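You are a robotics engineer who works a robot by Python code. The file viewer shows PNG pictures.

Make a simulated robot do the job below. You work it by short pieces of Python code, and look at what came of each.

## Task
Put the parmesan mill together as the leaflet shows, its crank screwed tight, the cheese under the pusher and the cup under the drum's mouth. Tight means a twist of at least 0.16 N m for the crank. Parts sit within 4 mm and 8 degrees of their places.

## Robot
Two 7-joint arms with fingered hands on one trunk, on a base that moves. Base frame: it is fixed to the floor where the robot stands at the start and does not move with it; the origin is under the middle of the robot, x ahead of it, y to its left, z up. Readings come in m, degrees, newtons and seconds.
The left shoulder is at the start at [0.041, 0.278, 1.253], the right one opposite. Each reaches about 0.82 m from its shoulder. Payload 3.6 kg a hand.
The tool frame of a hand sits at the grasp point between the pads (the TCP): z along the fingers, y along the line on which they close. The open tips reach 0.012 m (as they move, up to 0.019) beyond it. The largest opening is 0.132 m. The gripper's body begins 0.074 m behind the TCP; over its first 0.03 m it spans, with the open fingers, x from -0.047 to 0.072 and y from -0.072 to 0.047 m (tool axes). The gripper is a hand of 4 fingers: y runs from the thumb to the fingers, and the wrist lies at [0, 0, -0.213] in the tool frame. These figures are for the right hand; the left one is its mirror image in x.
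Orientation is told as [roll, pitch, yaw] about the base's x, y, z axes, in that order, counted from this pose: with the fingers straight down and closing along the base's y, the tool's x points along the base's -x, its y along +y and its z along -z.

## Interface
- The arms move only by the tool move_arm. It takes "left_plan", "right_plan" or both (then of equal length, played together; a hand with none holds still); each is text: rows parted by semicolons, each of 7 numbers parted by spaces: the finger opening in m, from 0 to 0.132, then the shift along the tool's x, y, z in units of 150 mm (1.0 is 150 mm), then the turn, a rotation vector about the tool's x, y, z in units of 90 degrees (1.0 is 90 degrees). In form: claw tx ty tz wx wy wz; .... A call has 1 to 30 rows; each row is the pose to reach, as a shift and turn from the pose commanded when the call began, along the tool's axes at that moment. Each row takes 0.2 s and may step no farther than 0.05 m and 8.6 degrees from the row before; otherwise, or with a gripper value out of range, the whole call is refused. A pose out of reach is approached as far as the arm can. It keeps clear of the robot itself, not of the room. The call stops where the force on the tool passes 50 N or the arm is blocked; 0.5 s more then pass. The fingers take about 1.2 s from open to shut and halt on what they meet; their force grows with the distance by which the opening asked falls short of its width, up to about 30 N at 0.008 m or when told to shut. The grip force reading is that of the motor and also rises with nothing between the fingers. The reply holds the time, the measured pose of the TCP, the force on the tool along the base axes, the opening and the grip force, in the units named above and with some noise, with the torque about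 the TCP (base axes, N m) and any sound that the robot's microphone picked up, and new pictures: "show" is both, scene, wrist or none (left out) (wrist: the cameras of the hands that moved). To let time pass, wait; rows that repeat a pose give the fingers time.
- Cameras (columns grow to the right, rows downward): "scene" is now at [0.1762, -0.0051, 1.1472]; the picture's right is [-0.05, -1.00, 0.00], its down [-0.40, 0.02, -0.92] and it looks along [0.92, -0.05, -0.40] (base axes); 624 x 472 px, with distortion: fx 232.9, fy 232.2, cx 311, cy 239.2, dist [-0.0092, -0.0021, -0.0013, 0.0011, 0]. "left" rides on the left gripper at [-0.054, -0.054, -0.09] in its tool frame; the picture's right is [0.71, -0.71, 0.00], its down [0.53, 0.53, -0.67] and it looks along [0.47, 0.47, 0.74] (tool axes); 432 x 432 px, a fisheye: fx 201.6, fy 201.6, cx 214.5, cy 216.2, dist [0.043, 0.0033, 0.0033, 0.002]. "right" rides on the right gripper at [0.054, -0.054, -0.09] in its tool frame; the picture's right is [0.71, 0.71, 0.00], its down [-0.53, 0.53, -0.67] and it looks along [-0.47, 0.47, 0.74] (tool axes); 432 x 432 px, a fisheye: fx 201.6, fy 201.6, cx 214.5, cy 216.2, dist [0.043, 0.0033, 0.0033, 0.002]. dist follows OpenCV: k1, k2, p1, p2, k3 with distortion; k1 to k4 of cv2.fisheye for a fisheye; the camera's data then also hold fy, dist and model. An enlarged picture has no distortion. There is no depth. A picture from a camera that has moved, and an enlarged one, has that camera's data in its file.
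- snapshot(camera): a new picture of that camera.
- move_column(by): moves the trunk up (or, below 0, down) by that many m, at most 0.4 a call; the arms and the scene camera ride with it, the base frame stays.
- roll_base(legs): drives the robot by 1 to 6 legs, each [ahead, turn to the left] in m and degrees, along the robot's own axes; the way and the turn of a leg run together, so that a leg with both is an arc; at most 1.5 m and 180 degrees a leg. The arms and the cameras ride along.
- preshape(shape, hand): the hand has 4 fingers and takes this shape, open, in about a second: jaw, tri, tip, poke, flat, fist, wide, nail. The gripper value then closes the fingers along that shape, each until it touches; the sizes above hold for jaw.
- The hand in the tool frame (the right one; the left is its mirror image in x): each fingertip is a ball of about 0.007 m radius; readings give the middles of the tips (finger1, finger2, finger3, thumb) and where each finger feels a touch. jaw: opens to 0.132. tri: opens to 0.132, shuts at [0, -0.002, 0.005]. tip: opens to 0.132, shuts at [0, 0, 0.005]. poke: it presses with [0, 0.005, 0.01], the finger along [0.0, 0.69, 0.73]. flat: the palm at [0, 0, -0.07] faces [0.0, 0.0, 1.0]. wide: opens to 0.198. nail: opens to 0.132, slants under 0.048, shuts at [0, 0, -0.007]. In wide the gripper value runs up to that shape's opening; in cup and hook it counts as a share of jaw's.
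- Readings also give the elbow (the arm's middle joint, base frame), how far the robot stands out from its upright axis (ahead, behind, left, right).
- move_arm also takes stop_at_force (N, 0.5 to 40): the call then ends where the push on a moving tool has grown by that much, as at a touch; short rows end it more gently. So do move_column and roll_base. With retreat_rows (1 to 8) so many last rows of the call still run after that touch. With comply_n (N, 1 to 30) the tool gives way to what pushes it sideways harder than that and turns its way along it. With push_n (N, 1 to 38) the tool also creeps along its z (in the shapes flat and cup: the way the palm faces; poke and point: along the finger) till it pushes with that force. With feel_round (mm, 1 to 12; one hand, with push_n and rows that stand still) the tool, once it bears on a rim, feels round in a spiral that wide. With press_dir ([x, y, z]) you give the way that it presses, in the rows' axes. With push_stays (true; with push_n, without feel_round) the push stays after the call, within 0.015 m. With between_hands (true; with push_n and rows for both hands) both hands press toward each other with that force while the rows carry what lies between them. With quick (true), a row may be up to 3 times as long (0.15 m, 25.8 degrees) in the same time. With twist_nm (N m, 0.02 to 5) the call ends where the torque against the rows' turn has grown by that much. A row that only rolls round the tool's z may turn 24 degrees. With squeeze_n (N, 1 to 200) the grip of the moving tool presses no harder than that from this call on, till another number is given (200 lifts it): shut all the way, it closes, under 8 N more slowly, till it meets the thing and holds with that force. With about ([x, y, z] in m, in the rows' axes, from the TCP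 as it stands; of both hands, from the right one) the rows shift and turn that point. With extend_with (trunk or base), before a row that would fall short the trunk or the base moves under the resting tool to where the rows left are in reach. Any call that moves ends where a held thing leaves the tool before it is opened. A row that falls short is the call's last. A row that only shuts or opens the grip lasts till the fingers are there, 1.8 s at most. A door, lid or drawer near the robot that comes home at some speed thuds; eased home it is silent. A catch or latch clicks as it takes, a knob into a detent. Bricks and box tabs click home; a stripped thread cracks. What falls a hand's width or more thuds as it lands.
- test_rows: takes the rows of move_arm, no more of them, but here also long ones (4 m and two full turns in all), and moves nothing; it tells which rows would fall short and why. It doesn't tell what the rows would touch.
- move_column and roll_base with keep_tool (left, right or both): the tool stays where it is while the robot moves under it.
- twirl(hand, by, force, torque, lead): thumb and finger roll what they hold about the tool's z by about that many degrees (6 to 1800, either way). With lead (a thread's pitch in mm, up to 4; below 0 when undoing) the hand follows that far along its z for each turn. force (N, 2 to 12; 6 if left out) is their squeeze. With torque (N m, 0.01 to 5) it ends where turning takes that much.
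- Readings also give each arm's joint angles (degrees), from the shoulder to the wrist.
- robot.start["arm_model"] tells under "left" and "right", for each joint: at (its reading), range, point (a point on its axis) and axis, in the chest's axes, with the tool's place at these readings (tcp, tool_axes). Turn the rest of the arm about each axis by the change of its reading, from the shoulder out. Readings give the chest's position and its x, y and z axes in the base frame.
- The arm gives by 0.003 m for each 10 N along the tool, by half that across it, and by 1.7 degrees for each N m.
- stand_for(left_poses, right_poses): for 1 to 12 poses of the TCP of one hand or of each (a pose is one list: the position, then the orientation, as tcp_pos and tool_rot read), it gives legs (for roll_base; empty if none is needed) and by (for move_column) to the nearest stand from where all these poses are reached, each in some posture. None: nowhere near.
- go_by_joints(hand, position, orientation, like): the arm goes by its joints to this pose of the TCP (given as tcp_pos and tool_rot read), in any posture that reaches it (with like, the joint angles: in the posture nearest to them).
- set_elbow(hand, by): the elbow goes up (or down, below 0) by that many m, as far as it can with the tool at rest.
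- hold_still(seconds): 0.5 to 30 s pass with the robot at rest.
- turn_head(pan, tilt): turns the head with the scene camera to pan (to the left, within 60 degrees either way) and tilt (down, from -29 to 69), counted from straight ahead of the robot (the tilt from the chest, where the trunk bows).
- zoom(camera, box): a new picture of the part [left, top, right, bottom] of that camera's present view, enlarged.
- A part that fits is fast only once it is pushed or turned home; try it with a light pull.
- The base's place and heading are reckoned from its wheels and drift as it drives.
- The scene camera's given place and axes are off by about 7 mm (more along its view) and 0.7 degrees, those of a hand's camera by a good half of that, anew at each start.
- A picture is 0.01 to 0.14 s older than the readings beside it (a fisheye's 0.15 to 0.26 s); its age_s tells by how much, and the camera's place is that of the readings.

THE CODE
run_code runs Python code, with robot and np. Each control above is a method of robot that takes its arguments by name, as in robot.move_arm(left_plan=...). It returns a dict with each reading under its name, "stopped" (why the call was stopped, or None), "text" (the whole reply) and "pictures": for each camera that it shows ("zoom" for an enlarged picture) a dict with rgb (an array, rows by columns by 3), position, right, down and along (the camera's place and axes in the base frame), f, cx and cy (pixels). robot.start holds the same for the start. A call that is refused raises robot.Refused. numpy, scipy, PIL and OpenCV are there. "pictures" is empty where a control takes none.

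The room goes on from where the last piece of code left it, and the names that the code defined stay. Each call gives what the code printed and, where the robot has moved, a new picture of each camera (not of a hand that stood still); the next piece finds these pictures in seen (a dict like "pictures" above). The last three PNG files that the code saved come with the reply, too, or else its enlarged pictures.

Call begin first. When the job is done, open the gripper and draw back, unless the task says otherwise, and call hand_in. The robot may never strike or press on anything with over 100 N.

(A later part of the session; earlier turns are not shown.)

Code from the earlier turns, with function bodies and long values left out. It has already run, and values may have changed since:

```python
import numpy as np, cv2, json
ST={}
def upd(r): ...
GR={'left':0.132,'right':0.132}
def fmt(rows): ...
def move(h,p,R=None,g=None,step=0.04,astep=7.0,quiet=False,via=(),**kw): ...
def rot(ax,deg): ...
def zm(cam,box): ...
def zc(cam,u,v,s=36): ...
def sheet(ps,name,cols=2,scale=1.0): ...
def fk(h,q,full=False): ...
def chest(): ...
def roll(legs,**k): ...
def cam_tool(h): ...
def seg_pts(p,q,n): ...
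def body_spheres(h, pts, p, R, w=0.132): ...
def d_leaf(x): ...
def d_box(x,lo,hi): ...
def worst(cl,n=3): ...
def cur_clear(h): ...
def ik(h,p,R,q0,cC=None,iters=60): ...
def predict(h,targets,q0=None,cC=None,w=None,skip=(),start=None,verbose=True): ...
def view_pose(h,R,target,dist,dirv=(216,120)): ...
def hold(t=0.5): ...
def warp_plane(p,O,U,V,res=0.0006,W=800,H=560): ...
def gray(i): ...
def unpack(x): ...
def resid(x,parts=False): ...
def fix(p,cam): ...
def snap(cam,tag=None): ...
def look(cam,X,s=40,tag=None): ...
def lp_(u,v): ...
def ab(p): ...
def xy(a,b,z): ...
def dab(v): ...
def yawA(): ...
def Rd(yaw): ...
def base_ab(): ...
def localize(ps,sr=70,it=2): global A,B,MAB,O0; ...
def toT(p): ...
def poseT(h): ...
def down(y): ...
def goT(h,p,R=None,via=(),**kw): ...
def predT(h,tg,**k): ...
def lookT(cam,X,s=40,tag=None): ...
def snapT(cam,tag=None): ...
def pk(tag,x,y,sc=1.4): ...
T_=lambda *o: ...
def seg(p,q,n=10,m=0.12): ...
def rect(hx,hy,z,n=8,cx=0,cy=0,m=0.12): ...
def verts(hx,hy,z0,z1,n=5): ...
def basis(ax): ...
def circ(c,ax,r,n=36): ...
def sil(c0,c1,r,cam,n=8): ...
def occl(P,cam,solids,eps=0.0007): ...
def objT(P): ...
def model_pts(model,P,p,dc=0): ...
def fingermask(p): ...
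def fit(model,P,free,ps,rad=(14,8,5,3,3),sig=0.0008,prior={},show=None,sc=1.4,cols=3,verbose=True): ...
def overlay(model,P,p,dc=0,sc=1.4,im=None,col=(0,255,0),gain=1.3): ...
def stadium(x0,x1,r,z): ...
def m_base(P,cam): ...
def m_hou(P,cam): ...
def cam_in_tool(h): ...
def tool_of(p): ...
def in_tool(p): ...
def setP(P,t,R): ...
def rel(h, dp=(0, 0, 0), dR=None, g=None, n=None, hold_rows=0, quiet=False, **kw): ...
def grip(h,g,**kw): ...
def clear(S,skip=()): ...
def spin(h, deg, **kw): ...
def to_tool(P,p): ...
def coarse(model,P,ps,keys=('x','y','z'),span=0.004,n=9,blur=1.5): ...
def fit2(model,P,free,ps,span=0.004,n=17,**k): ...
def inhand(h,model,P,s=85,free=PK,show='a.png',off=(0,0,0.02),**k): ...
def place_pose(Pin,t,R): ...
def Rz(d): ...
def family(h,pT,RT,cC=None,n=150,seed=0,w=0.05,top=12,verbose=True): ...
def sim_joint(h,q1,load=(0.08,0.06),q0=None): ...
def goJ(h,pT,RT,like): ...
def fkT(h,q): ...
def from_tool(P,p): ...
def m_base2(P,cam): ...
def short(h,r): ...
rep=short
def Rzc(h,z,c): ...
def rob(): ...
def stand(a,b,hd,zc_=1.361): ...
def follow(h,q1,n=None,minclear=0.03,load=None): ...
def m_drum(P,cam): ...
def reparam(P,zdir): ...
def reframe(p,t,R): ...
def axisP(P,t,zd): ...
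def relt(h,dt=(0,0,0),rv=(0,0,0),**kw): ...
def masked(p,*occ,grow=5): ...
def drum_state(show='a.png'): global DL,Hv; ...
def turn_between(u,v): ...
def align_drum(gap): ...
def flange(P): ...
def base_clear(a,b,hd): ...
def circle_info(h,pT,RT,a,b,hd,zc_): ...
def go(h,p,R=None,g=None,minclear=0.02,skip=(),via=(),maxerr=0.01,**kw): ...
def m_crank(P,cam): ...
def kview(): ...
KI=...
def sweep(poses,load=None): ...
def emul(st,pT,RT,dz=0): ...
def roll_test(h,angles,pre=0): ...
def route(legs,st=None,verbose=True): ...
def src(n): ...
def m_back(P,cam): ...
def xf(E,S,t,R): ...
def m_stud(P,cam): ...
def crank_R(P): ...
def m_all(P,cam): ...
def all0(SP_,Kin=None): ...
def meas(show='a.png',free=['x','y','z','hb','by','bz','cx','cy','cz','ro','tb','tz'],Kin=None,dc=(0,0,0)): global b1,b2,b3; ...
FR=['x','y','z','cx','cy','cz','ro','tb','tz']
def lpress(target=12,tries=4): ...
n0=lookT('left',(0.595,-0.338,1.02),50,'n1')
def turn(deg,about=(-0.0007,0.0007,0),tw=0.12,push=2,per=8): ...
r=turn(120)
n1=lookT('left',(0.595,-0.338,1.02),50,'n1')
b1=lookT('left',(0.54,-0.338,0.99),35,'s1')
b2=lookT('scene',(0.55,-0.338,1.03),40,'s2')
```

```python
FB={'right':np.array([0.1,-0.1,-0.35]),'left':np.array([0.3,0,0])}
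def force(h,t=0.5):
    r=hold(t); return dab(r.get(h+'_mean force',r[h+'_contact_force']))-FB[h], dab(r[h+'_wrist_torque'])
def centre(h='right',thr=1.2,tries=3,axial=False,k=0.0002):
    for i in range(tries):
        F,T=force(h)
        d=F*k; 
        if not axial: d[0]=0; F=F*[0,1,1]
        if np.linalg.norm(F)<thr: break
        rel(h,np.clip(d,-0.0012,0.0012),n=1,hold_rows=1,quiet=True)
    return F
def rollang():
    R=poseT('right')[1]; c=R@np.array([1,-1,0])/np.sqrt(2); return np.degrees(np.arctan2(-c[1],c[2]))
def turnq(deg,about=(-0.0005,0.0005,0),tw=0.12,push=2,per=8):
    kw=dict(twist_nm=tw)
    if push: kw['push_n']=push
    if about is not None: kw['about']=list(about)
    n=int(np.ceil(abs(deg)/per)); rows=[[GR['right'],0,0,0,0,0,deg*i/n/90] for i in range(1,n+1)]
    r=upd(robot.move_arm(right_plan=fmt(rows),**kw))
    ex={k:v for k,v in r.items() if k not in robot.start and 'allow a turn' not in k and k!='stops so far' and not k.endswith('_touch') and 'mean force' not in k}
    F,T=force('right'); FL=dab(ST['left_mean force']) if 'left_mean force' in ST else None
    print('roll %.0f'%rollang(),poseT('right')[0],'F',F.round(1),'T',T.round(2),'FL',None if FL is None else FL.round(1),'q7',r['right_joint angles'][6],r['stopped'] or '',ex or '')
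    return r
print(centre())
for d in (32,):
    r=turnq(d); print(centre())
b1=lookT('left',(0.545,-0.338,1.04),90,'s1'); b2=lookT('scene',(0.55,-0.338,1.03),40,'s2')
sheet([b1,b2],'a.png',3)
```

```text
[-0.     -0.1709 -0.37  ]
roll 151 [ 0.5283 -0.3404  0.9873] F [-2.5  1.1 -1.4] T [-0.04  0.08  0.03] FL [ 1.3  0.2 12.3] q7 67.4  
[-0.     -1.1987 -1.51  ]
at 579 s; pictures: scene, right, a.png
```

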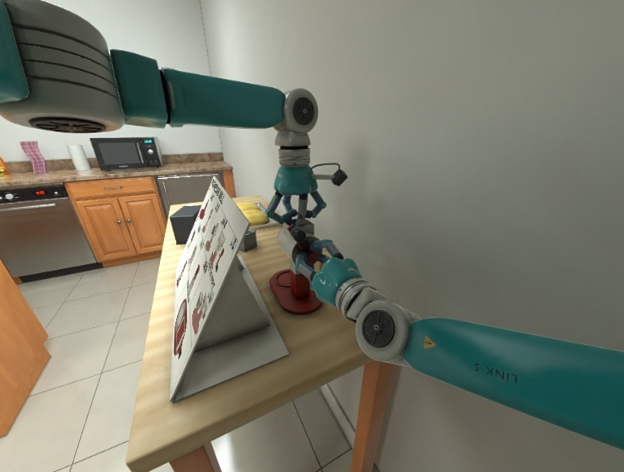

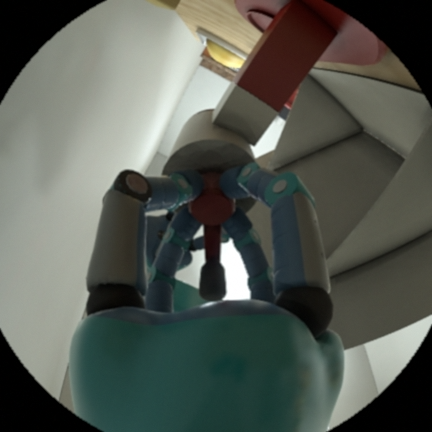

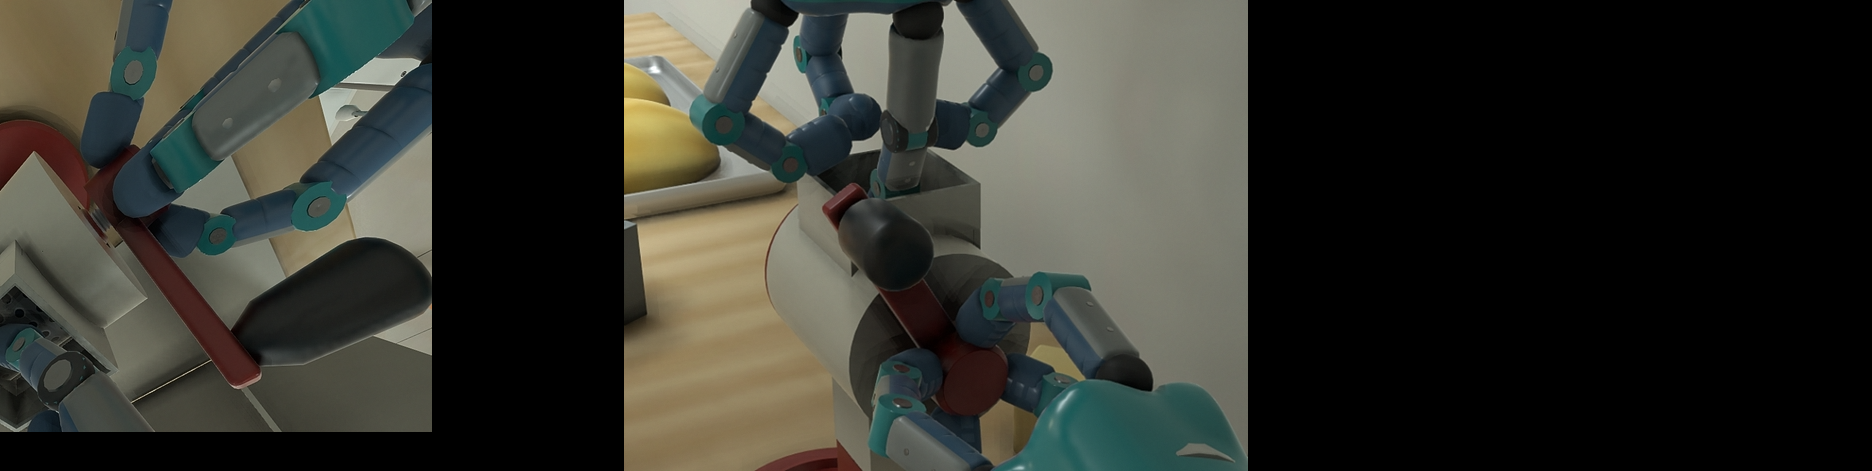

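```python
for d in (32,32,30):
    r=turnq(d,push=1.5); 
    if r['stopped']: break
    centre(thr=1.8)
b1=lookT('left',(0.54,-0.338,0.99),35,'s1'); b2=lookT('scene',(0.55,-0.338,1.0),40,'s2'); n1=lookT('left',(0.595,-0.338,1.02),50,'n1')
sheet([b1,b2,n1],'a.png',3)
```

```text
roll -177 [ 0.5293 -0.34    0.9868] F [-1.4 -1.3  2.4] T [-0.05  0.04 -0.02] FL [ 1.8  0.3 12. ] q7 99.5  
roll -145 [ 0.5296 -0.3398  0.9871] F [-2.4  1.2 -1.2] T [-0.02  0.03  0.03] FL [ 1.2  0.1 11.4] q7 132.3  
roll -115 [ 0.5281 -0.3396  0.9873] F [-0.2  1.1 -2.3] T [-0.01 -0.    0.04] FL [ 0.   0.6 12.3] q7 161.2
at 589 s; pictures: scene, right, a.png
```

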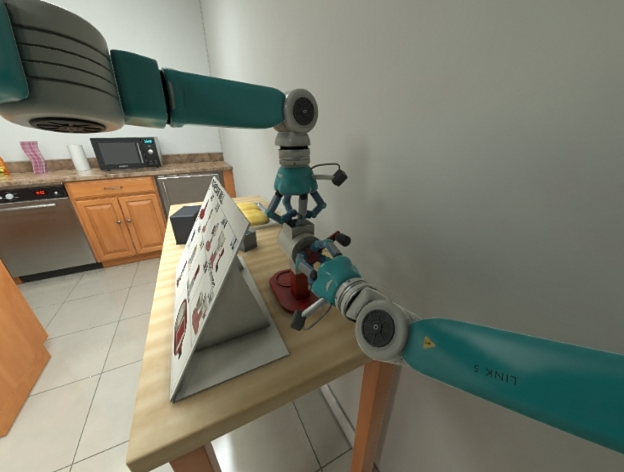

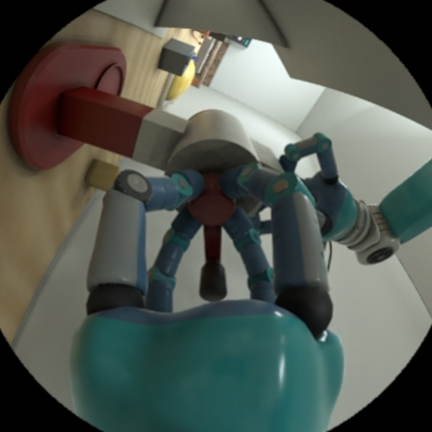

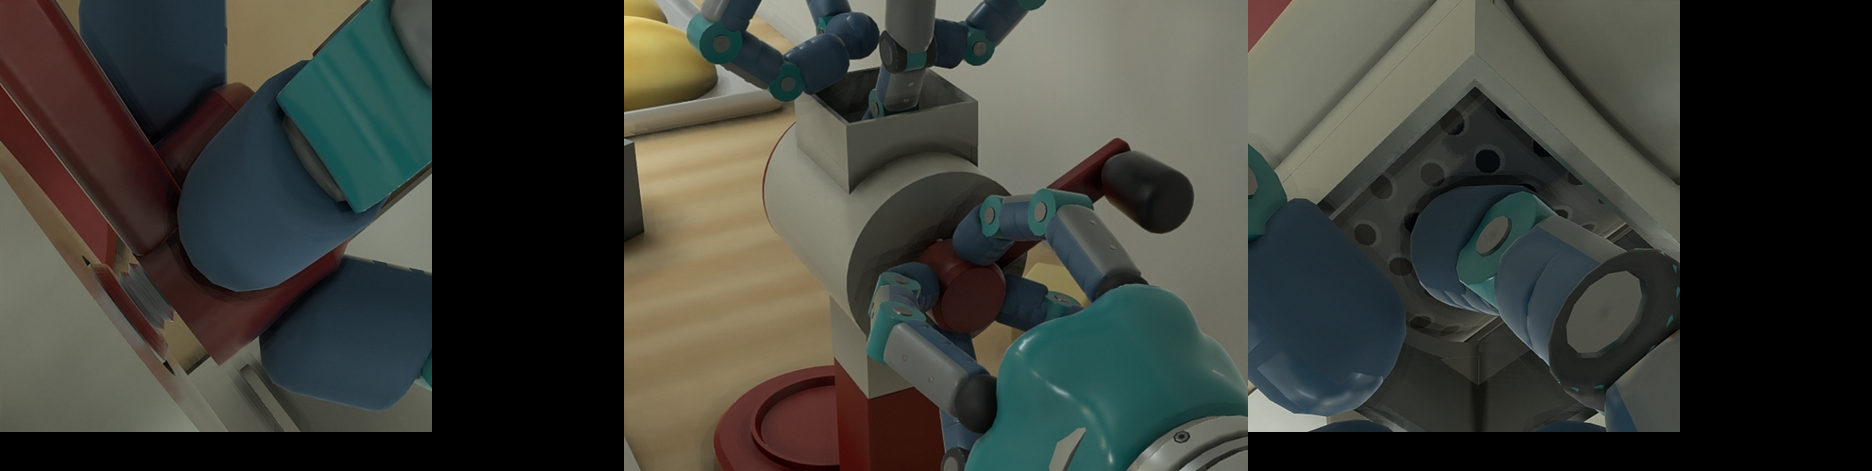

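```python
for i in range(3):
    rel('right',(-0.0005,0,0),n=1,hold_rows=1,quiet=True); F,T=force('right'); print(poseT('right')[0],F.round(1),dab(ST['left_mean force']).round(1))
    if F[0]>1.8: break
```

```text
[ 0.528  -0.3394  0.987 ] [-0.5 -0.1  1.4] [ 1.9 -0.1 12.4]
[ 0.5277 -0.3397  0.987 ] [1.  1.8 1.9] [ 1.3 -0.1 12.5]
[ 0.5277 -0.3397  0.987 ] [1.2 2.2 1.9] [ 1.1  0.1 12.2]
at 594 s; pictures: scene
```

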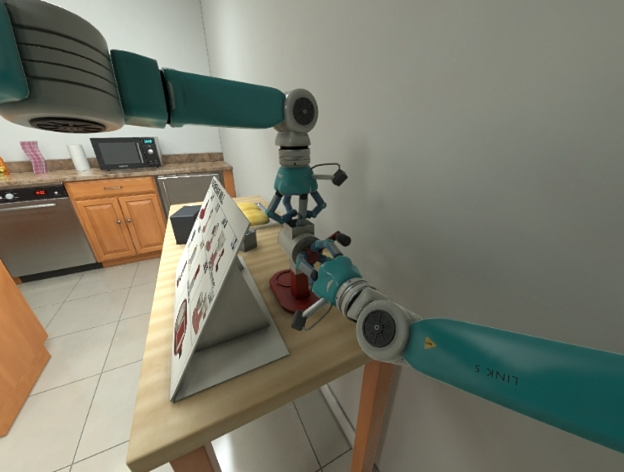

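```python
rel('right',(0.0006,0.0003,0.0003),n=1,quiet=True)
PG=poseT('right')[0].copy()
r=grip('right',0.045)
r=hold(1.0); rep('right',r); rep('left',r)
b2=lookT('scene',(0.55,-0.338,1.0),40,'s2')
sheet([b2],'a.png',1)
```

```text
right [ 0.5281 -0.3396  0.9873] rpy [ 90.1  20.  -89.9] F [-0.4  0.3  1. ] T [ 0.04 -0.02  0.01] w 0.0453 gf 0.0  
right [ 0.528  -0.3399  0.987 ] rpy [ 90.   20.  -89.9] F [ 0.5 -0.1 -0.2] T [ 0.03 -0.   -0.01] w 0.0449 gf 0.1  
left [ 0.5987 -0.3389  1.029 ] rpy [  0.2  -0.8 -90.1] F [ 0.4  0.7 12. ] T [-0.03 -0.03  0.  ] w 0.0001 gf 0.1
at 597 s; pictures: scene, right, a.png
```

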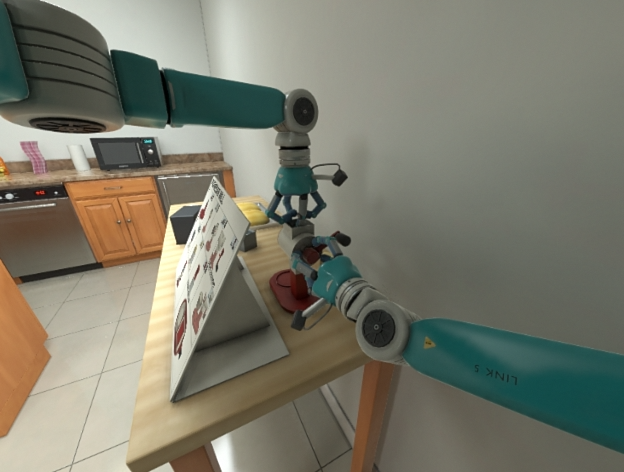

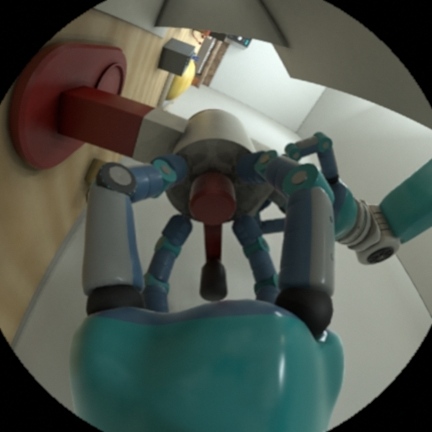

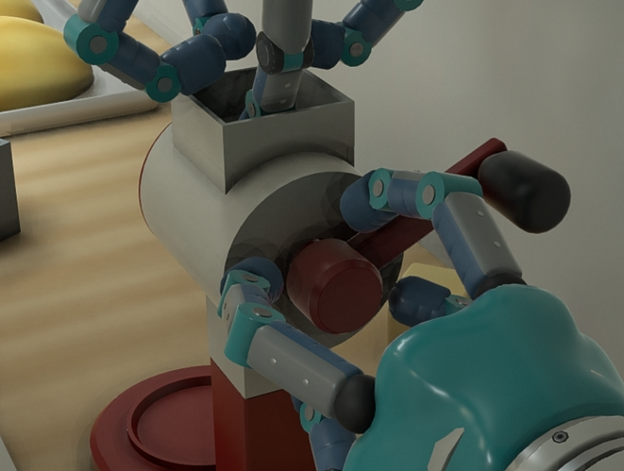

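```python
def regrip(back=270,target=None,sq=20):
    p,R=poseT('right')
    rel('right',(-0.036,0,0),n=3,quiet=True)
    n=int(np.ceil(back/20)); rows=[[GR['right'],0,0,0,0,0,-back*i/n/90] for i in range(1,n+1)]
    r=upd(robot.move_arm(right_plan=fmt(rows))); assert not r['stopped'],r['stopped']
    print('back roll %.0f'%rollang(),np.round(r['right_joint angles']),cur_clear('right')[:2])
    r=rel('right',(0.034,0,0),n=5,stop_at_force=3,quiet=True); assert not r['stopped'],r['stopped']
    hold(0.5)
    print(poseT('right')[0])
regrip()
b3=lookT('right',(0.535,-0.338,0.99),60,'s3'); b1=lookT('left',(0.535,-0.338,0.99),45,'s1'); b2=lookT('scene',(0.53,-0.338,0.99),30,'s2')
sheet([b1,b2,b3],'a.png',3)
```

```text
back roll -26 [  71.    4. -115.   65.  -50.  -54. -103.] [(0.03, 'stud', 'finger'), (0.031, 'wall', 'elbow')]
[ 0.526  -0.338   0.9877]
at 603 s; pictures: scene, right, a.png
```

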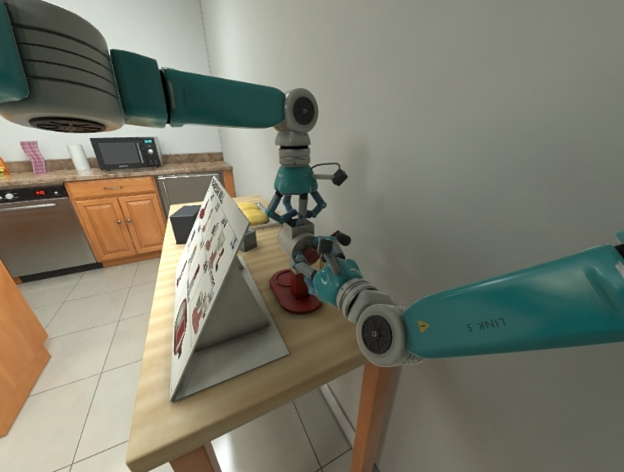

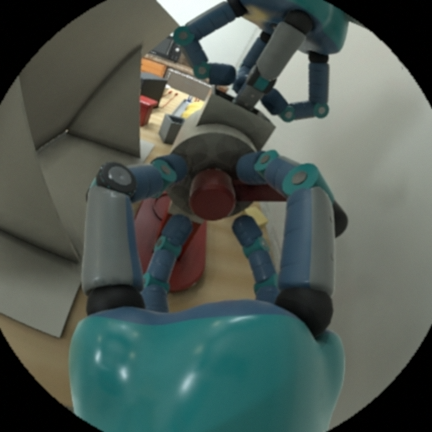

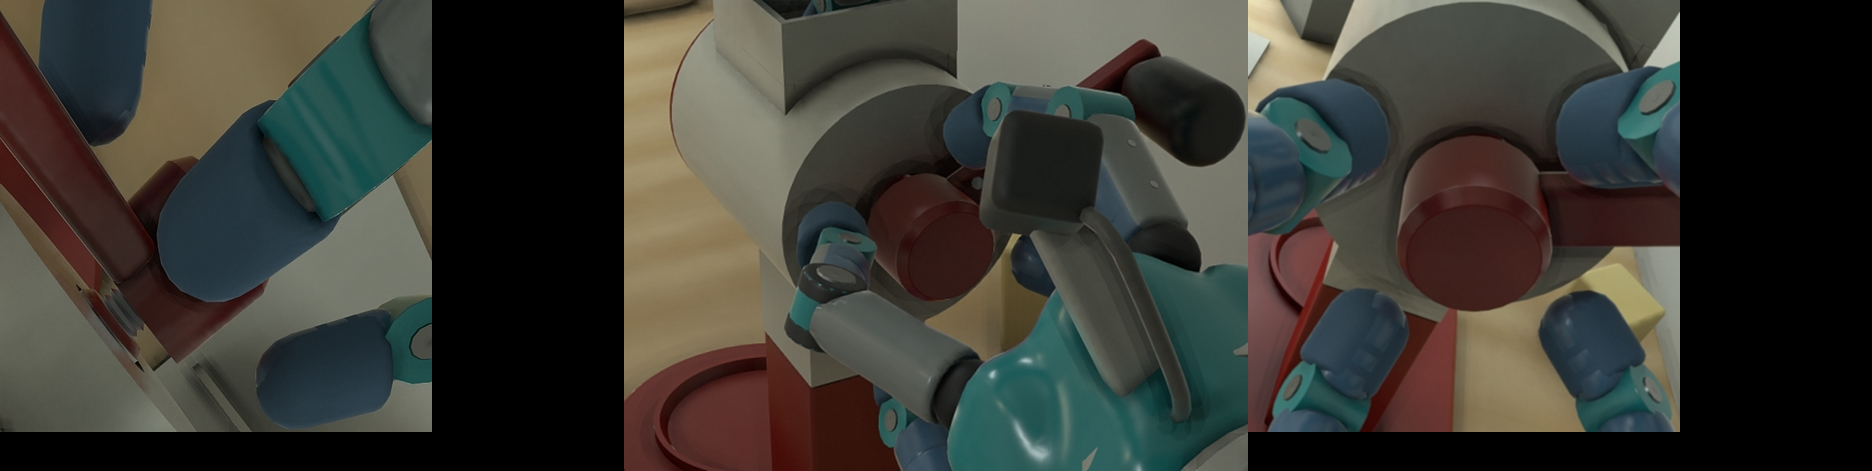

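```python
def hubfit(yaw,show='a.png',z=0.0195):
    K=dict(KI); K.update(x=0,y=0,z=z,yaw=yaw,rx=180,ry=0)
    v=lookT('right',poseT('right')[0]+poseT('right')[1]@np.array([0,0,0.005]),65); vt=in_tool(v); vt['mask']=False
    K=fit2(m_crank,K,['x','y','z','yaw'],[vt],sig=1e-5,show=show,sc=1.4,cols=1,span=0.003)
    return K
K2=hubfit(135-90)
K3=hubfit(135+90,'b.png')
hold(0.5)
```

```text
x=0.0017(0.0002) y=-0.0010(0.0002) z=0.0181(0.0004) yaw=44.84(0.36)
 n [72] view shifts mm [[0.0, -0.0, 0.0]]
x=0.0016(0.0002) y=-0.0009(0.0002) z=0.0182(0.0004) yaw=223.55(0.34)
 n [69] view shifts mm [[0.0, 0.0, 0.0]]
at 604 s; pictures: scene, a.png, b.png
```

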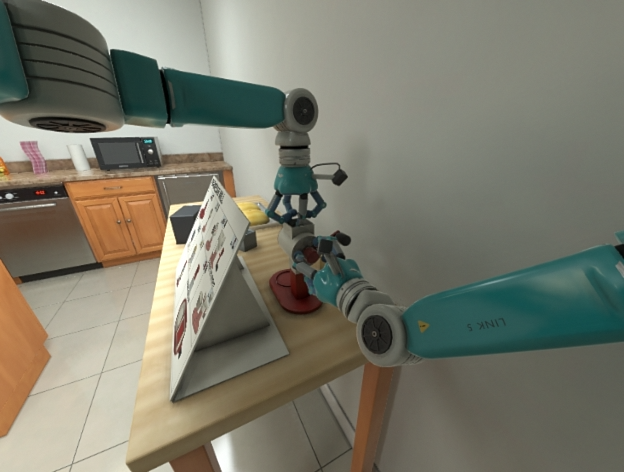

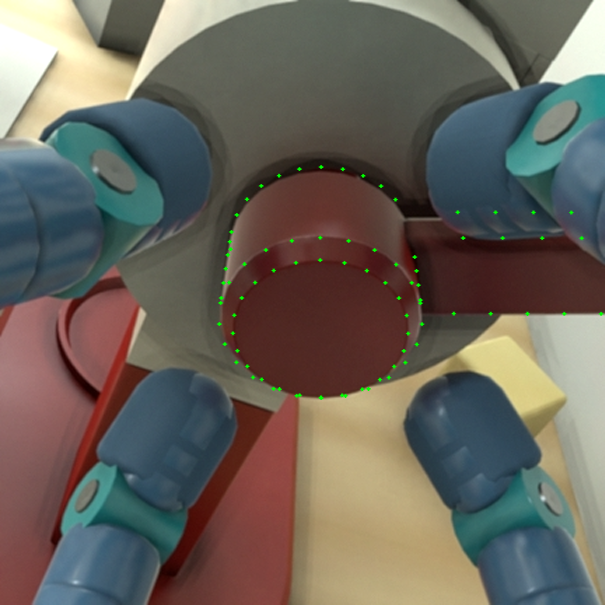

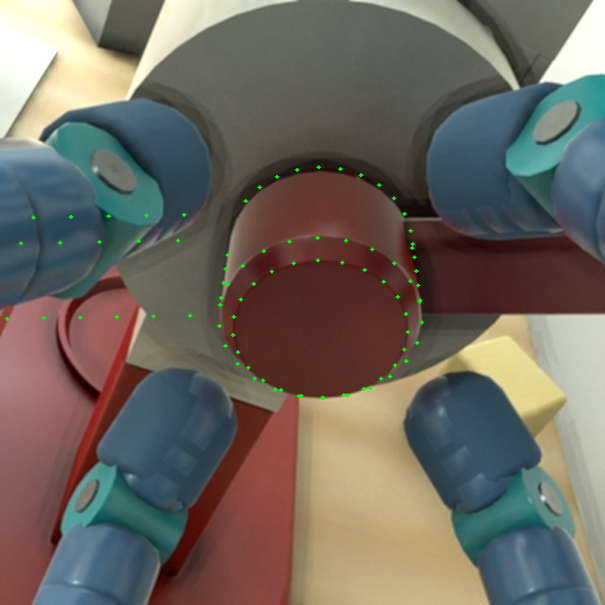

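```python
relt('right',(0.0009,-0.0004,0.0008),n=1,quiet=True)
r=grip('right',0.012,squeeze_n=20); print(r['right_fingertips'],r.get('right_touch'))
print(centre(thr=1.5))
def stroke(total=270,step=45,tw=0.1,about=(0,0,0)):
    done=0
    while done<total-1:
        d=min(step,total-done); r=turnq(d,push=1.5,tw=tw,about=about,per=7.5); done+=d
        if r['stopped']: return False
        centre(thr=2.0,tries=2)
    return True
ok=stroke()
b1=lookT('left',(0.54,-0.338,0.99),35,'s1'); b2=lookT('scene',(0.55,-0.338,1.0),40,'s2'); n1=lookT('left',(0.595,-0.338,1.02),50,'n1')
sheet([b1,b2,n1],'a.png',3)
```

```text
right [ 0.5266 -0.3389  0.988 ] rpy [-90.2  70.1  89.8] F [ 0.2 -0.1 -0.1] T [0.02 0.01 0.  ] w 0.0221 gf 20.3  
[[0.0167, 0.0, 0.0054], [0.0007, 0.0178, 0.005], [-0.017, -0.0004, 0.0051], [0.0006, -0.0166, 0.0047]] [[0.0133, 0.0008, 0.0049], [0.0013, 0.0139, 0.0051], [-0.0139, -0.0008, 0.0044], [-0.0012, -0.0123, 0.0055]]
[0.     0.1676 0.38  ]
roll 20 [ 0.5292 -0.3385  0.9884] F [0.2 0.4 0.6] T [-0.    0.01  0.01] FL [ 0.7  0.6 12.2] q7 -56.4  
roll 65 [ 0.5295 -0.3386  0.9881] F [-1.6 -2.1  1.9] T [ 0.   -0.04 -0.01] FL [ 0.7  0.5 11.9] q7 -14.8  
roll 110 [ 0.5284 -0.339   0.9881] F [-1.6 -1.4  0.3] T [-0.06  0.03 -0.03] FL [ 0.1  1.1 12.4] q7 28.4  
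roll 155 [ 0.5288 -0.339   0.9878] F [-0.7 -1.6  0.3] T [-0.01  0.07 -0.05] FL [-0.4  1.2 14.6] q7 71.4  
roll -160 [ 0.5289 -0.3405  0.9872] F [-1.2 -0.  -3.1] T [-0.03  0.06 -0.03] FL [ 0.8  0.9 13.2] q7 114.8  
roll -115 [ 0.5295 -0.3397  0.9878] F [-0.4  0.2  0.1] T [-0.02  0.08  0.01] FL [ 1.3  0.4 13.6] q7 159.4
at 628 s; pictures: scene, right, a.png
```

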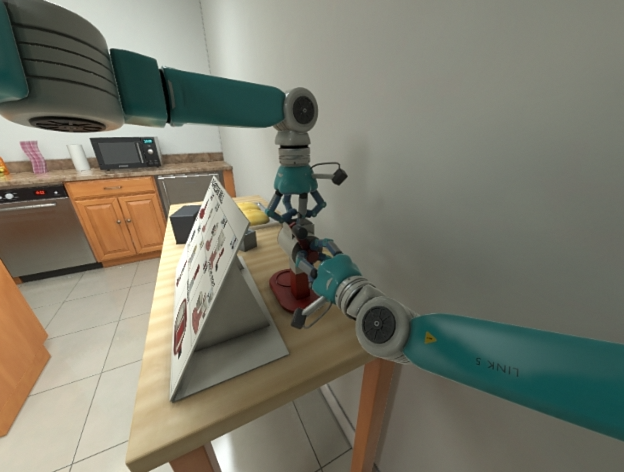

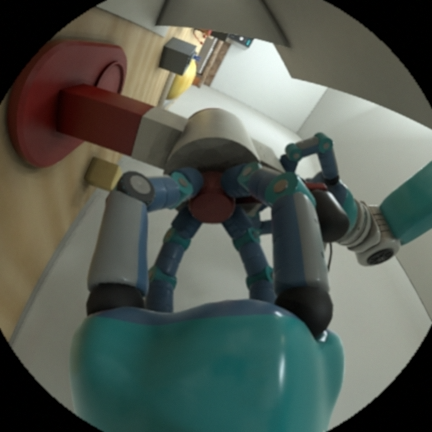

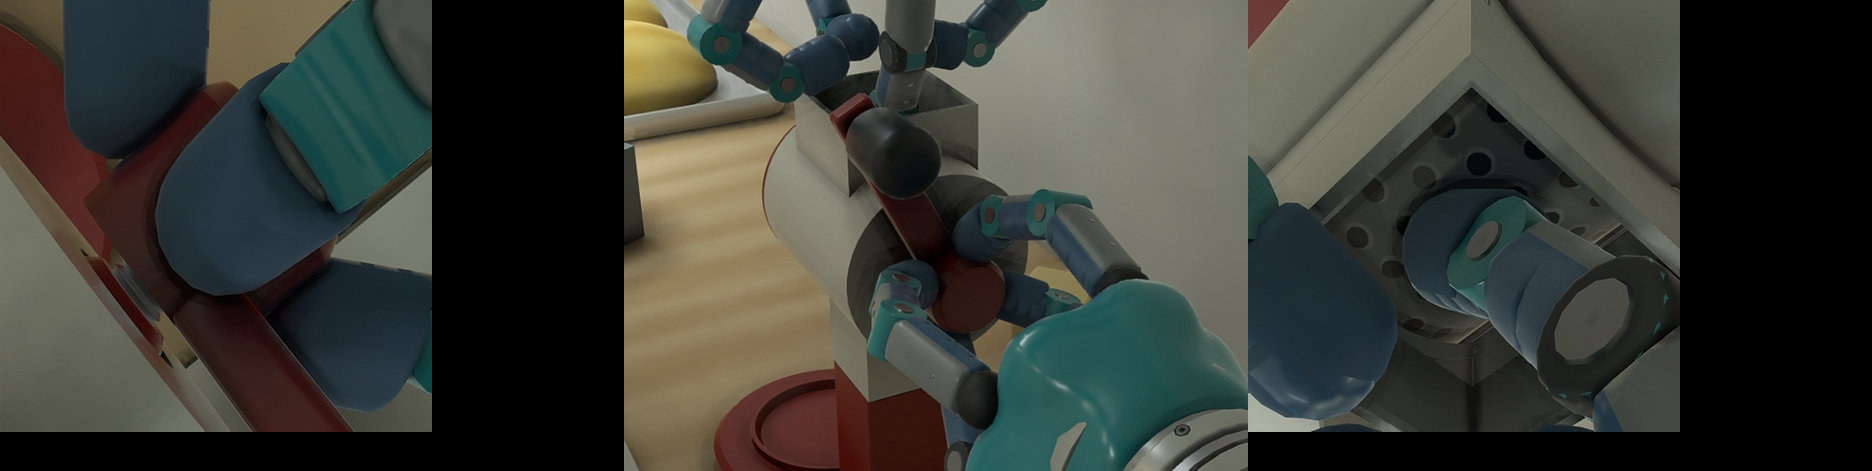

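```python
def again(back=270):
    a_now=poseT('right')[0][0]
    r=grip('right',0.045)
    regrip(back)
    p=poseT('right')[0]; d=np.array([a_now-0.0005,-0.3389,0.988])-p; print('corr',d.round(4))
    rel('right',np.clip(d,-0.003,0.003),n=2,quiet=True)
    r=grip('right',0.012,squeeze_n=20); print(r.get('right_touch'))
    print(centre(thr=1.5))
again()
ok=stroke()
b1=lookT('left',(0.54,-0.338,0.99),35,'s1'); b2=lookT('scene',(0.55,-0.338,1.0),40,'s2'); n1=lookT('left',(0.595,-0.338,1.02),50,'n1')
sheet([b1,b2,n1],'a.png',3)
```

```text
right [ 0.5309 -0.3396  0.9884] rpy [ 89.8  19.9 -89.9] F [-0.7 -0.  -1.7] T [ 0.01 -0.02  0.01] w 0.0457 gf 0.1  
back roll -25 [  76.    2. -123.   64.  -44.  -58.  -97.] [(0.027, 'stud', 'finger'), (0.04, 'mill', 'finger')]
[ 0.5272 -0.3402  0.9879]
corr [0.0017 0.0013 0.0001]
right [ 0.5295 -0.339   0.988 ] rpy [-89.5  70.1  90.6] F [ 0.9 -0.3  0.3] T [-0.02 -0.01  0.  ] w 0.0269 gf 19.7  
[[0.0128, 0.0002, 0.0044], [-0.0011, 0.0145, 0.0045], [-0.0144, -0.0005, 0.0041], [0.0005, -0.0131, 0.0029]]
[ 0.     -0.4805  0.58  ]
roll 20 [ 0.5307 -0.3389  0.9883] F [-0.7 -1.9  0.9] T [-0.02  0.05 -0.05] FL [ 0.6  0.5 11.9] q7 -52.0  
roll 65 [ 0.5308 -0.3379  0.989 ] F [-0.9 -1.1  0.4] T [0.01 0.02 0.01] FL [ 1.   0.9 12.8] q7 -11.1  
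roll 110 [ 0.5311 -0.338   0.9887] F [-0.8 -1.7  0.3] T [ 0.01  0.04 -0.01] FL [ 0.4  0.6 11.7] q7 30.8  
roll 155 [ 0.5319 -0.3391  0.9877] F [-1.1 -0.1 -1.1] T [-0.01  0.02 -0.05] FL [ 0.5  0.6 13. ] q7 73.9  
roll -160 [ 0.5323 -0.3392  0.9875] F [-0.7 -0.5 -2.2] T [-0.06  0.02  0.01] FL [ 0.5  0.9 13.2] q7 117.9  
roll -115 [ 0.5331 -0.3395  0.989 ] F [-0.9  0.1 -2.1] T [-0.04  0.02  0.04] FL [ 0.6  0.3 12.8] q7 162.0
at 660 s; pictures: scene, right, a.png
```

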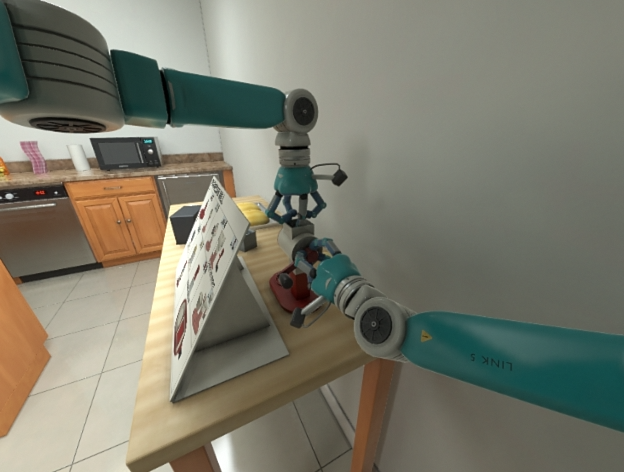

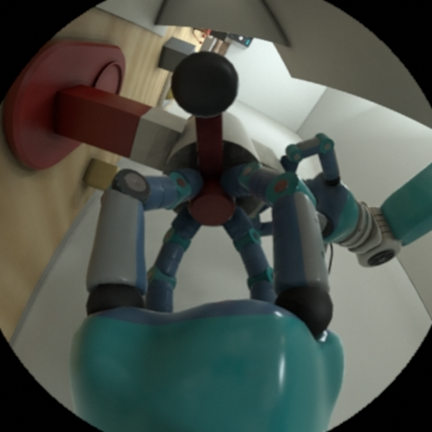

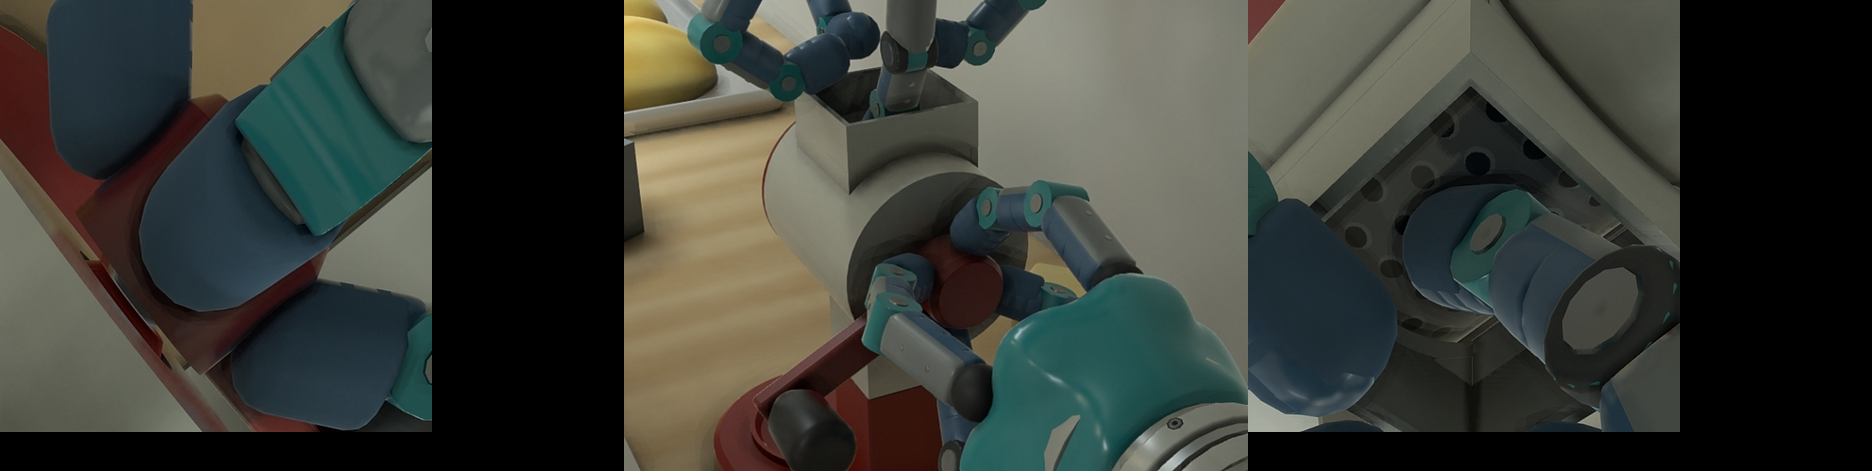

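```python
r=grip('right',0.045)
lpress(19,tries=5)
regrip(270)
p=poseT('right')[0]; d=np.array([0.5305,-0.3387,0.9882])-p; print('corr',d.round(4))
rel('right',np.clip(d,-0.003,0.003),n=2,quiet=True)
r=grip('right',0.012,squeeze_n=28); print(r.get('right_touch'))
print(centre(thr=1.5))
for i in range(9):
    r=turnq(30,push=1.0,tw=0.09,about=(0,0,0),per=3)
    if r['stopped']: break
    if dab(ST['right_wrist_torque'])[0]<-0.1: break
    centre(thr=2.0,tries=2)
b1=lookT('left',(0.54,-0.338,0.99),35,'s1'); b2=lookT('scene',(0.55,-0.338,1.0),40,'s2'); n1=lookT('left',(0.595,-0.338,1.02),50,'n1')
sheet([b1,b2,n1],'a.png',3)
```

```text
right [ 0.5332 -0.3383  0.9898] rpy [ 90.  20. -90.] F [-1.   0.1 -2.9] T [-0.01 -0.02 -0.01] w 0.0462 gf 0.1  
left [ 0.5967 -0.3386  1.0282] rpy [  0.3  -0.9 -90.1] F [ 1.   1.2 18.1] T [-0.01 -0.    0.02] w 0.0001 gf 0.2  
right [ 0.5338 -0.339   0.9894] rpy [ 89.9  19.9 -90. ] F [ 0.2 -0.1 -0.1] T [-0.02  0.01 -0.01] w 0.0458 gf 0.0  
back roll -25 [  78.    0. -126.   63.  -42.  -58.  -95.] [(0.024, 'stud', 'finger'), (0.036, 'mill', 'finger')]
[ 0.5314 -0.3394  0.9898]
corr [-0.0009  0.0007 -0.0016]
right [ 0.5313 -0.3393  0.9872] rpy [-90.3  70.3  89.9] F [ 1.9 -0.  -0.1] T [-0.02 -0.   -0.01] w 0.0273 gf 28.1  
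[[0.0145, 0.0007, 0.0042], [-0.0004, 0.0139, 0.0038], [-0.0136, -0.001, 0.0039], [0.0002, -0.0129, 0.0029]]
[ 0.    -0.105  1.03 ]
roll 5 [ 0.5319 -0.3391  0.9872] F [-2.3 -0.   4.4] T [-0.07 -0.03  0.  ] FL [ 2.1  0.3 16.9] q7 -64.8  
roll 35 [ 0.5322 -0.3381  0.9867] F [-2.  -2.3  1.7] T [-0.05  0.    0.01] FL [ 0.5  0.6 18.5] q7 -37.9  
roll 65 [ 0.5319 -0.3382  0.9868] F [ 0.9 -1.2  0.6] T [-0.08  0.03 -0.02] FL [ 0.7  0.7 19.1] q7 -9.8  
roll 95 [ 0.5326 -0.3381  0.9869] F [-1.4 -2.6  1.2] T [-0.02  0.03 -0.02] FL [ 1.4  0.4 18.9] q7 17.9  
roll 125 [ 0.5318 -0.3389  0.988 ] F [-1.1  1.3  0. ] T [ 0.02 -0.01 -0.02] FL [ 0.9  0.6 18.6] q7 47.3  
roll 155 [ 0.5321 -0.3388  0.988 ] F [-1.9 -1.2  0.4] T [0.   0.   0.02] FL [ 1.4  0.9 18.6] q7 75.7  
roll -175 [ 0.5327 -0.3391  0.9888] F [-2.5 -1.1  0.5] T [-0.03  0.   -0.02] FL [ 1.   0.8 18.9] q7 105.1  
roll -157 [ 0.533  -0.3393  0.9886] F [-2.6  0.2  2. ] T [-0.03  0.01  0.03] FL [1.8 0.4 8.7] q7 123.7 stopped in row 7 (right hand): the torque grew by the amount asked; the commanded pose is now the measured one {'stopped in row 7 (right hand)': 'the torque grew by the amount asked; the commanded pose is now the measured one'}
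at 708 s; pictures: scene, right, left, a.png
```

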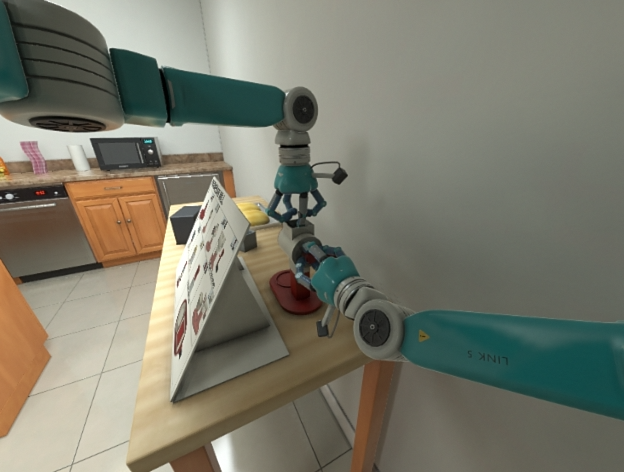

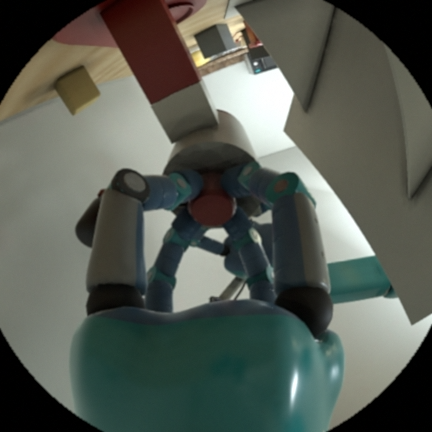

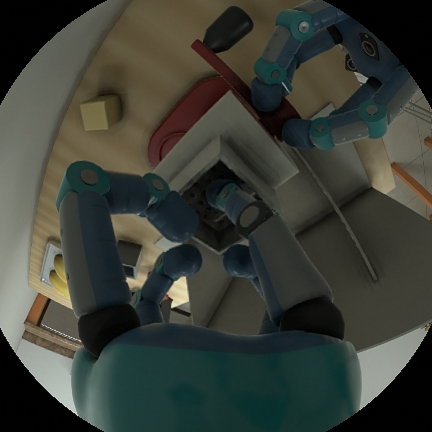

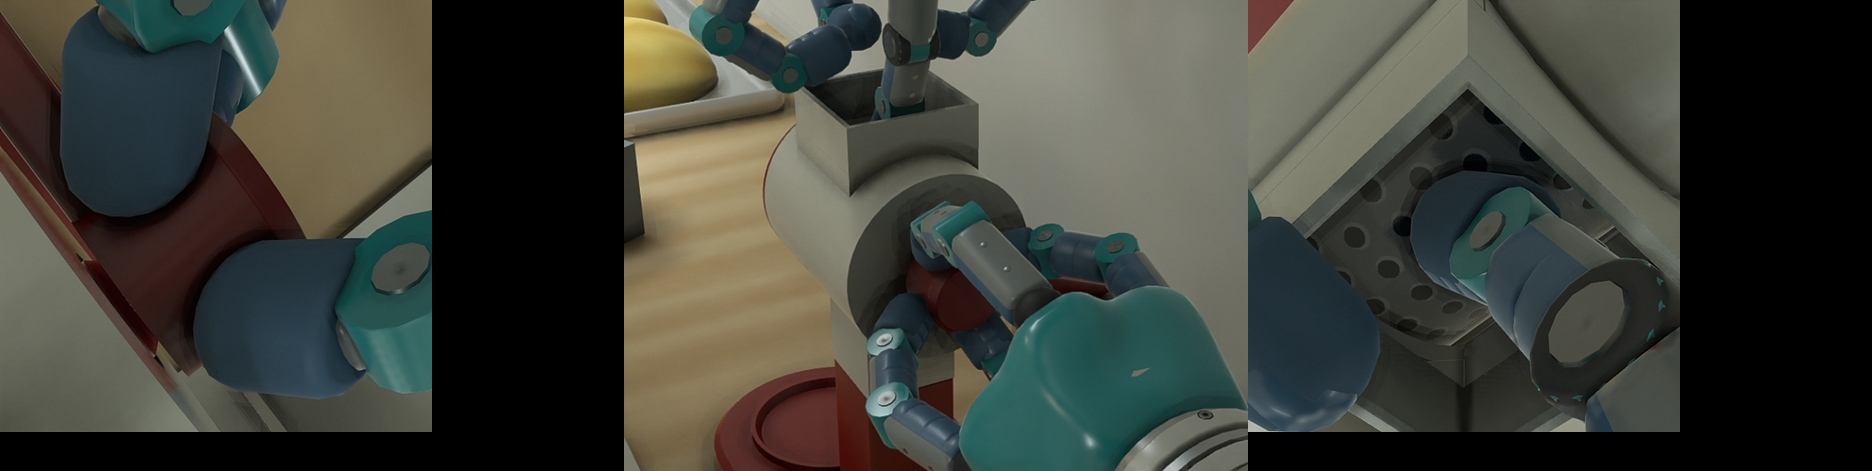

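```python
lpress(19,tries=6)
print(centre(thr=1.5,axial=True))
def tq(n=6):
    T=[];FL=[];FR=[]
    for i in range(n):
        r=hold(0.5); T.append(dab(r['right_wrist_torque'])); FL.append(dab(r['left_mean force'])); FR.append(dab(r['right_mean force']))
    T=np.array(T); print('roll %.1f'%rollang(),'T',T.mean(0).round(3),'sd %.3f'%T[:,0].std(),'FR',np.mean(FR,0).round(1),'FL',np.mean(FL,0).round(1),'thumb',r['left_fingertips'][3],r.get('left_touch')[3]); return T.mean(0)[0]
tq()
for i in range(4):
    r=upd(robot.move_arm(right_plan=fmt([[GR['right'],0,0,0,0,0,1/90],[GR['right'],0,0,0,0,0,2/90]])))
    ex={k:v for k,v in r.items() if 'sound' in k or 'heard' in k}
    t=tq(); 
    if ex: print(ex)
    if t<-0.2 or ex: break
n1=lookT('left',(0.595,-0.338,1.02),50,'n1'); b1=lookT('left',(0.54,-0.338,0.99),35,'s1')
sheet([n1,b1],'a.png',2)
```

```text
left [ 0.5976 -0.34    1.028 ] rpy [  0.5  -1.3 -89.9] F [ 0.3  1.1 17.9] T [ 0.03 -0.07 -0.01] w 0.0001 gf 0.0  
right [ 0.5339 -0.3399  0.9877] rpy [ 90.2 -22.2 -90. ] F [-0.   0.2  0.2] T [-0.01  0.03  0.01] w 0.0281 gf 20.0  
[-0.0241  0.4855  0.28  ]
roll -157.2 T [-0.012  0.024 -0.013] sd 0.015 FR [0.2 0.3 0. ] FL [ 0.5  1.8 18.6] thumb [-0.0008, 0.0016, 0.0046] [0.0017, 0.0007, 0.0122]
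roll -155.3 T [-0.115 -0.004  0.002] sd 0.025 FR [ 1.6 -0.9  2.5] FL [ 1.4  1.2 19.3] thumb [0.0004, 0.0005, 0.005] [0.002, 0.0018, 0.0119]
roll -153.6 T [-0.125 -0.006  0.017] sd 0.015 FR [-0.8  0.3  1. ] FL [ 1.   0.4 18.1] thumb [0.0002, 0.0002, 0.0039] [0.0017, 0.0005, 0.0111]
roll -151.4 T [-0.125  0.001  0.013] sd 0.016 FR [ 1.3 -0.3 -0. ] FL [ 0.5  0.3 19.1] thumb [-0.0003, 0.0008, 0.0059] [0.0017, 0.001, 0.0121]
roll -149.6 T [-0.151 -0.014  0.002] sd 0.017 FR [-1.4  0.2  2.8] FL [ 1.2 -0.6 18.2] thumb [-0.0003, 0.0008, 0.0059] [0.001, 0.0007, 0.0129]
at 738 s; pictures: scene, right, left, a.png
```

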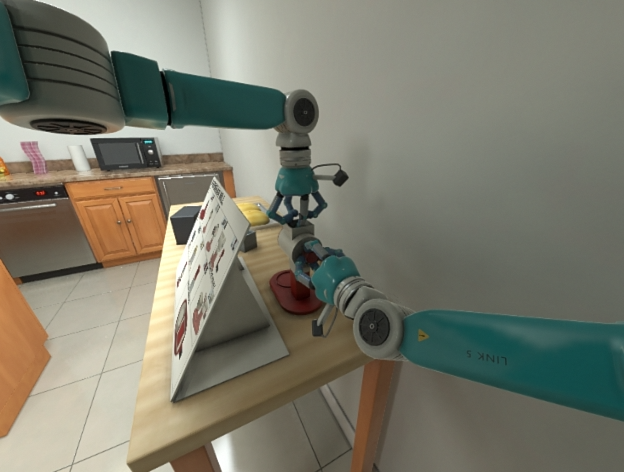

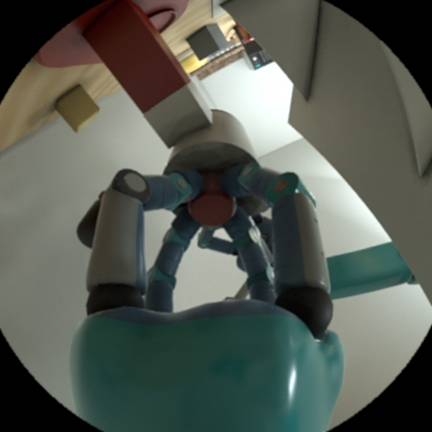

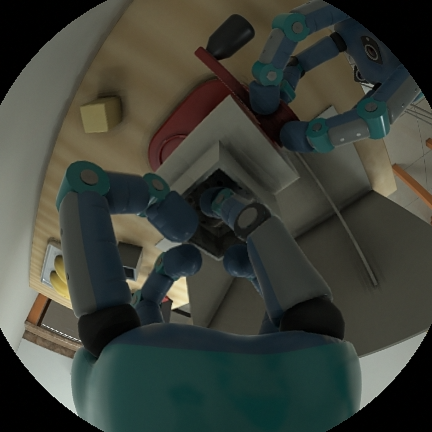

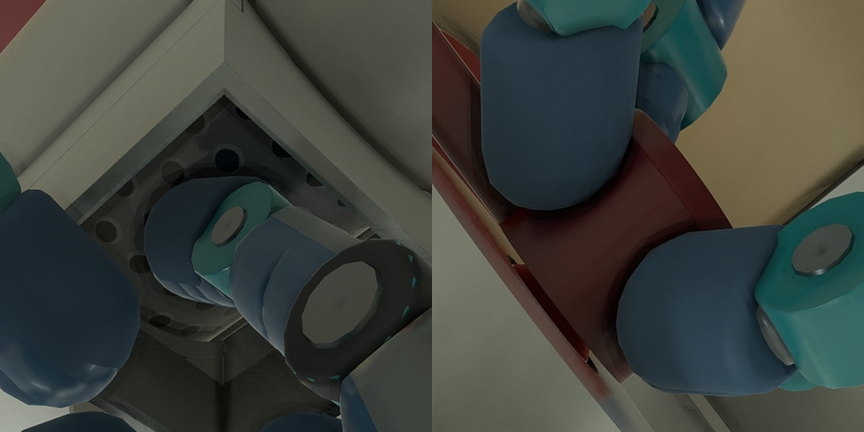

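```python
k0=snap('right')
def tstep(d=2):
    r=upd(robot.move_arm(right_plan=fmt([[GR['right'],0,0,0,0,0,d/2/90],[GR['right'],0,0,0,0,0,d/90]])))
    ex={k:v for k,v in r.items() if k not in robot.start and 'allow a turn' not in k and k!='stops so far' and not k.endswith('_touch') and 'mean force' not in k}
    t=tq(5); 
    if ex: print(ex)
    return t,ex
for i in range(6):
    t,ex=tstep()
    if t<-0.235 or ex: break
print(ST['right_gripper_force'],ST['right_joint angles'])
n1=lookT('left',(0.595,-0.338,1.02),50,'n1'); k1=snap('right')
sheet([n1,k0,k1],'a.png',3)
```

```text
roll -147.4 T [-0.169 -0.032  0.002] sd 0.019 FR [-2.4 -0.   3.1] FL [ 1.4 -1.  18.1] thumb [-0.0003, 0.0008, 0.0059] [0.0006, 0.0008, 0.0113]
roll -145.4 T [-0.189 -0.017 -0.006] sd 0.014 FR [ 0.3 -1.5  0.7] FL [ 0.8 -0.6 18.8] thumb [-0.0003, 0.0008, 0.0059] [0.0003, 0.0007, 0.012]
roll -143.3 T [-0.162 -0.022  0.002] sd 0.024 FR [ 1.3 -0.1  0.3] FL [ 0.3 -1.7 18.5] thumb [0.0003, 0.0007, 0.0051] [0.0011, 0.0009, 0.0122]
roll -141.6 T [-0.198 -0.042 -0.01 ] sd 0.027 FR [ 1.1 -0.1  2.6] FL [ 0.6 -2.4 18.5] thumb [-0.0001, 0.0006, 0.0045] [0.0004, 0.0005, 0.0121]
roll -139.5 T [-0.21  -0.029  0.022] sd 0.031 FR [1.1 0.6 1.3] FL [ 0.4 -3.2 18.2] thumb [0.0002, -0.0001, 0.0051] [0.0017, 0.0005, 0.012]
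roll -137.5 T [-0.147 -0.004  0.022] sd 0.043 FR [-0.2 -0.4  0.6] FL [ 0.2 -3.3 18.2] thumb [0.0008, 0.0001, 0.004] [0.0007, 0.0006, 0.012]
28.3 [54.5, -1.1, -82.0, 48.2, -82.1, -30.3, 142.9]
at 759 s; pictures: scene, right, a.png
```

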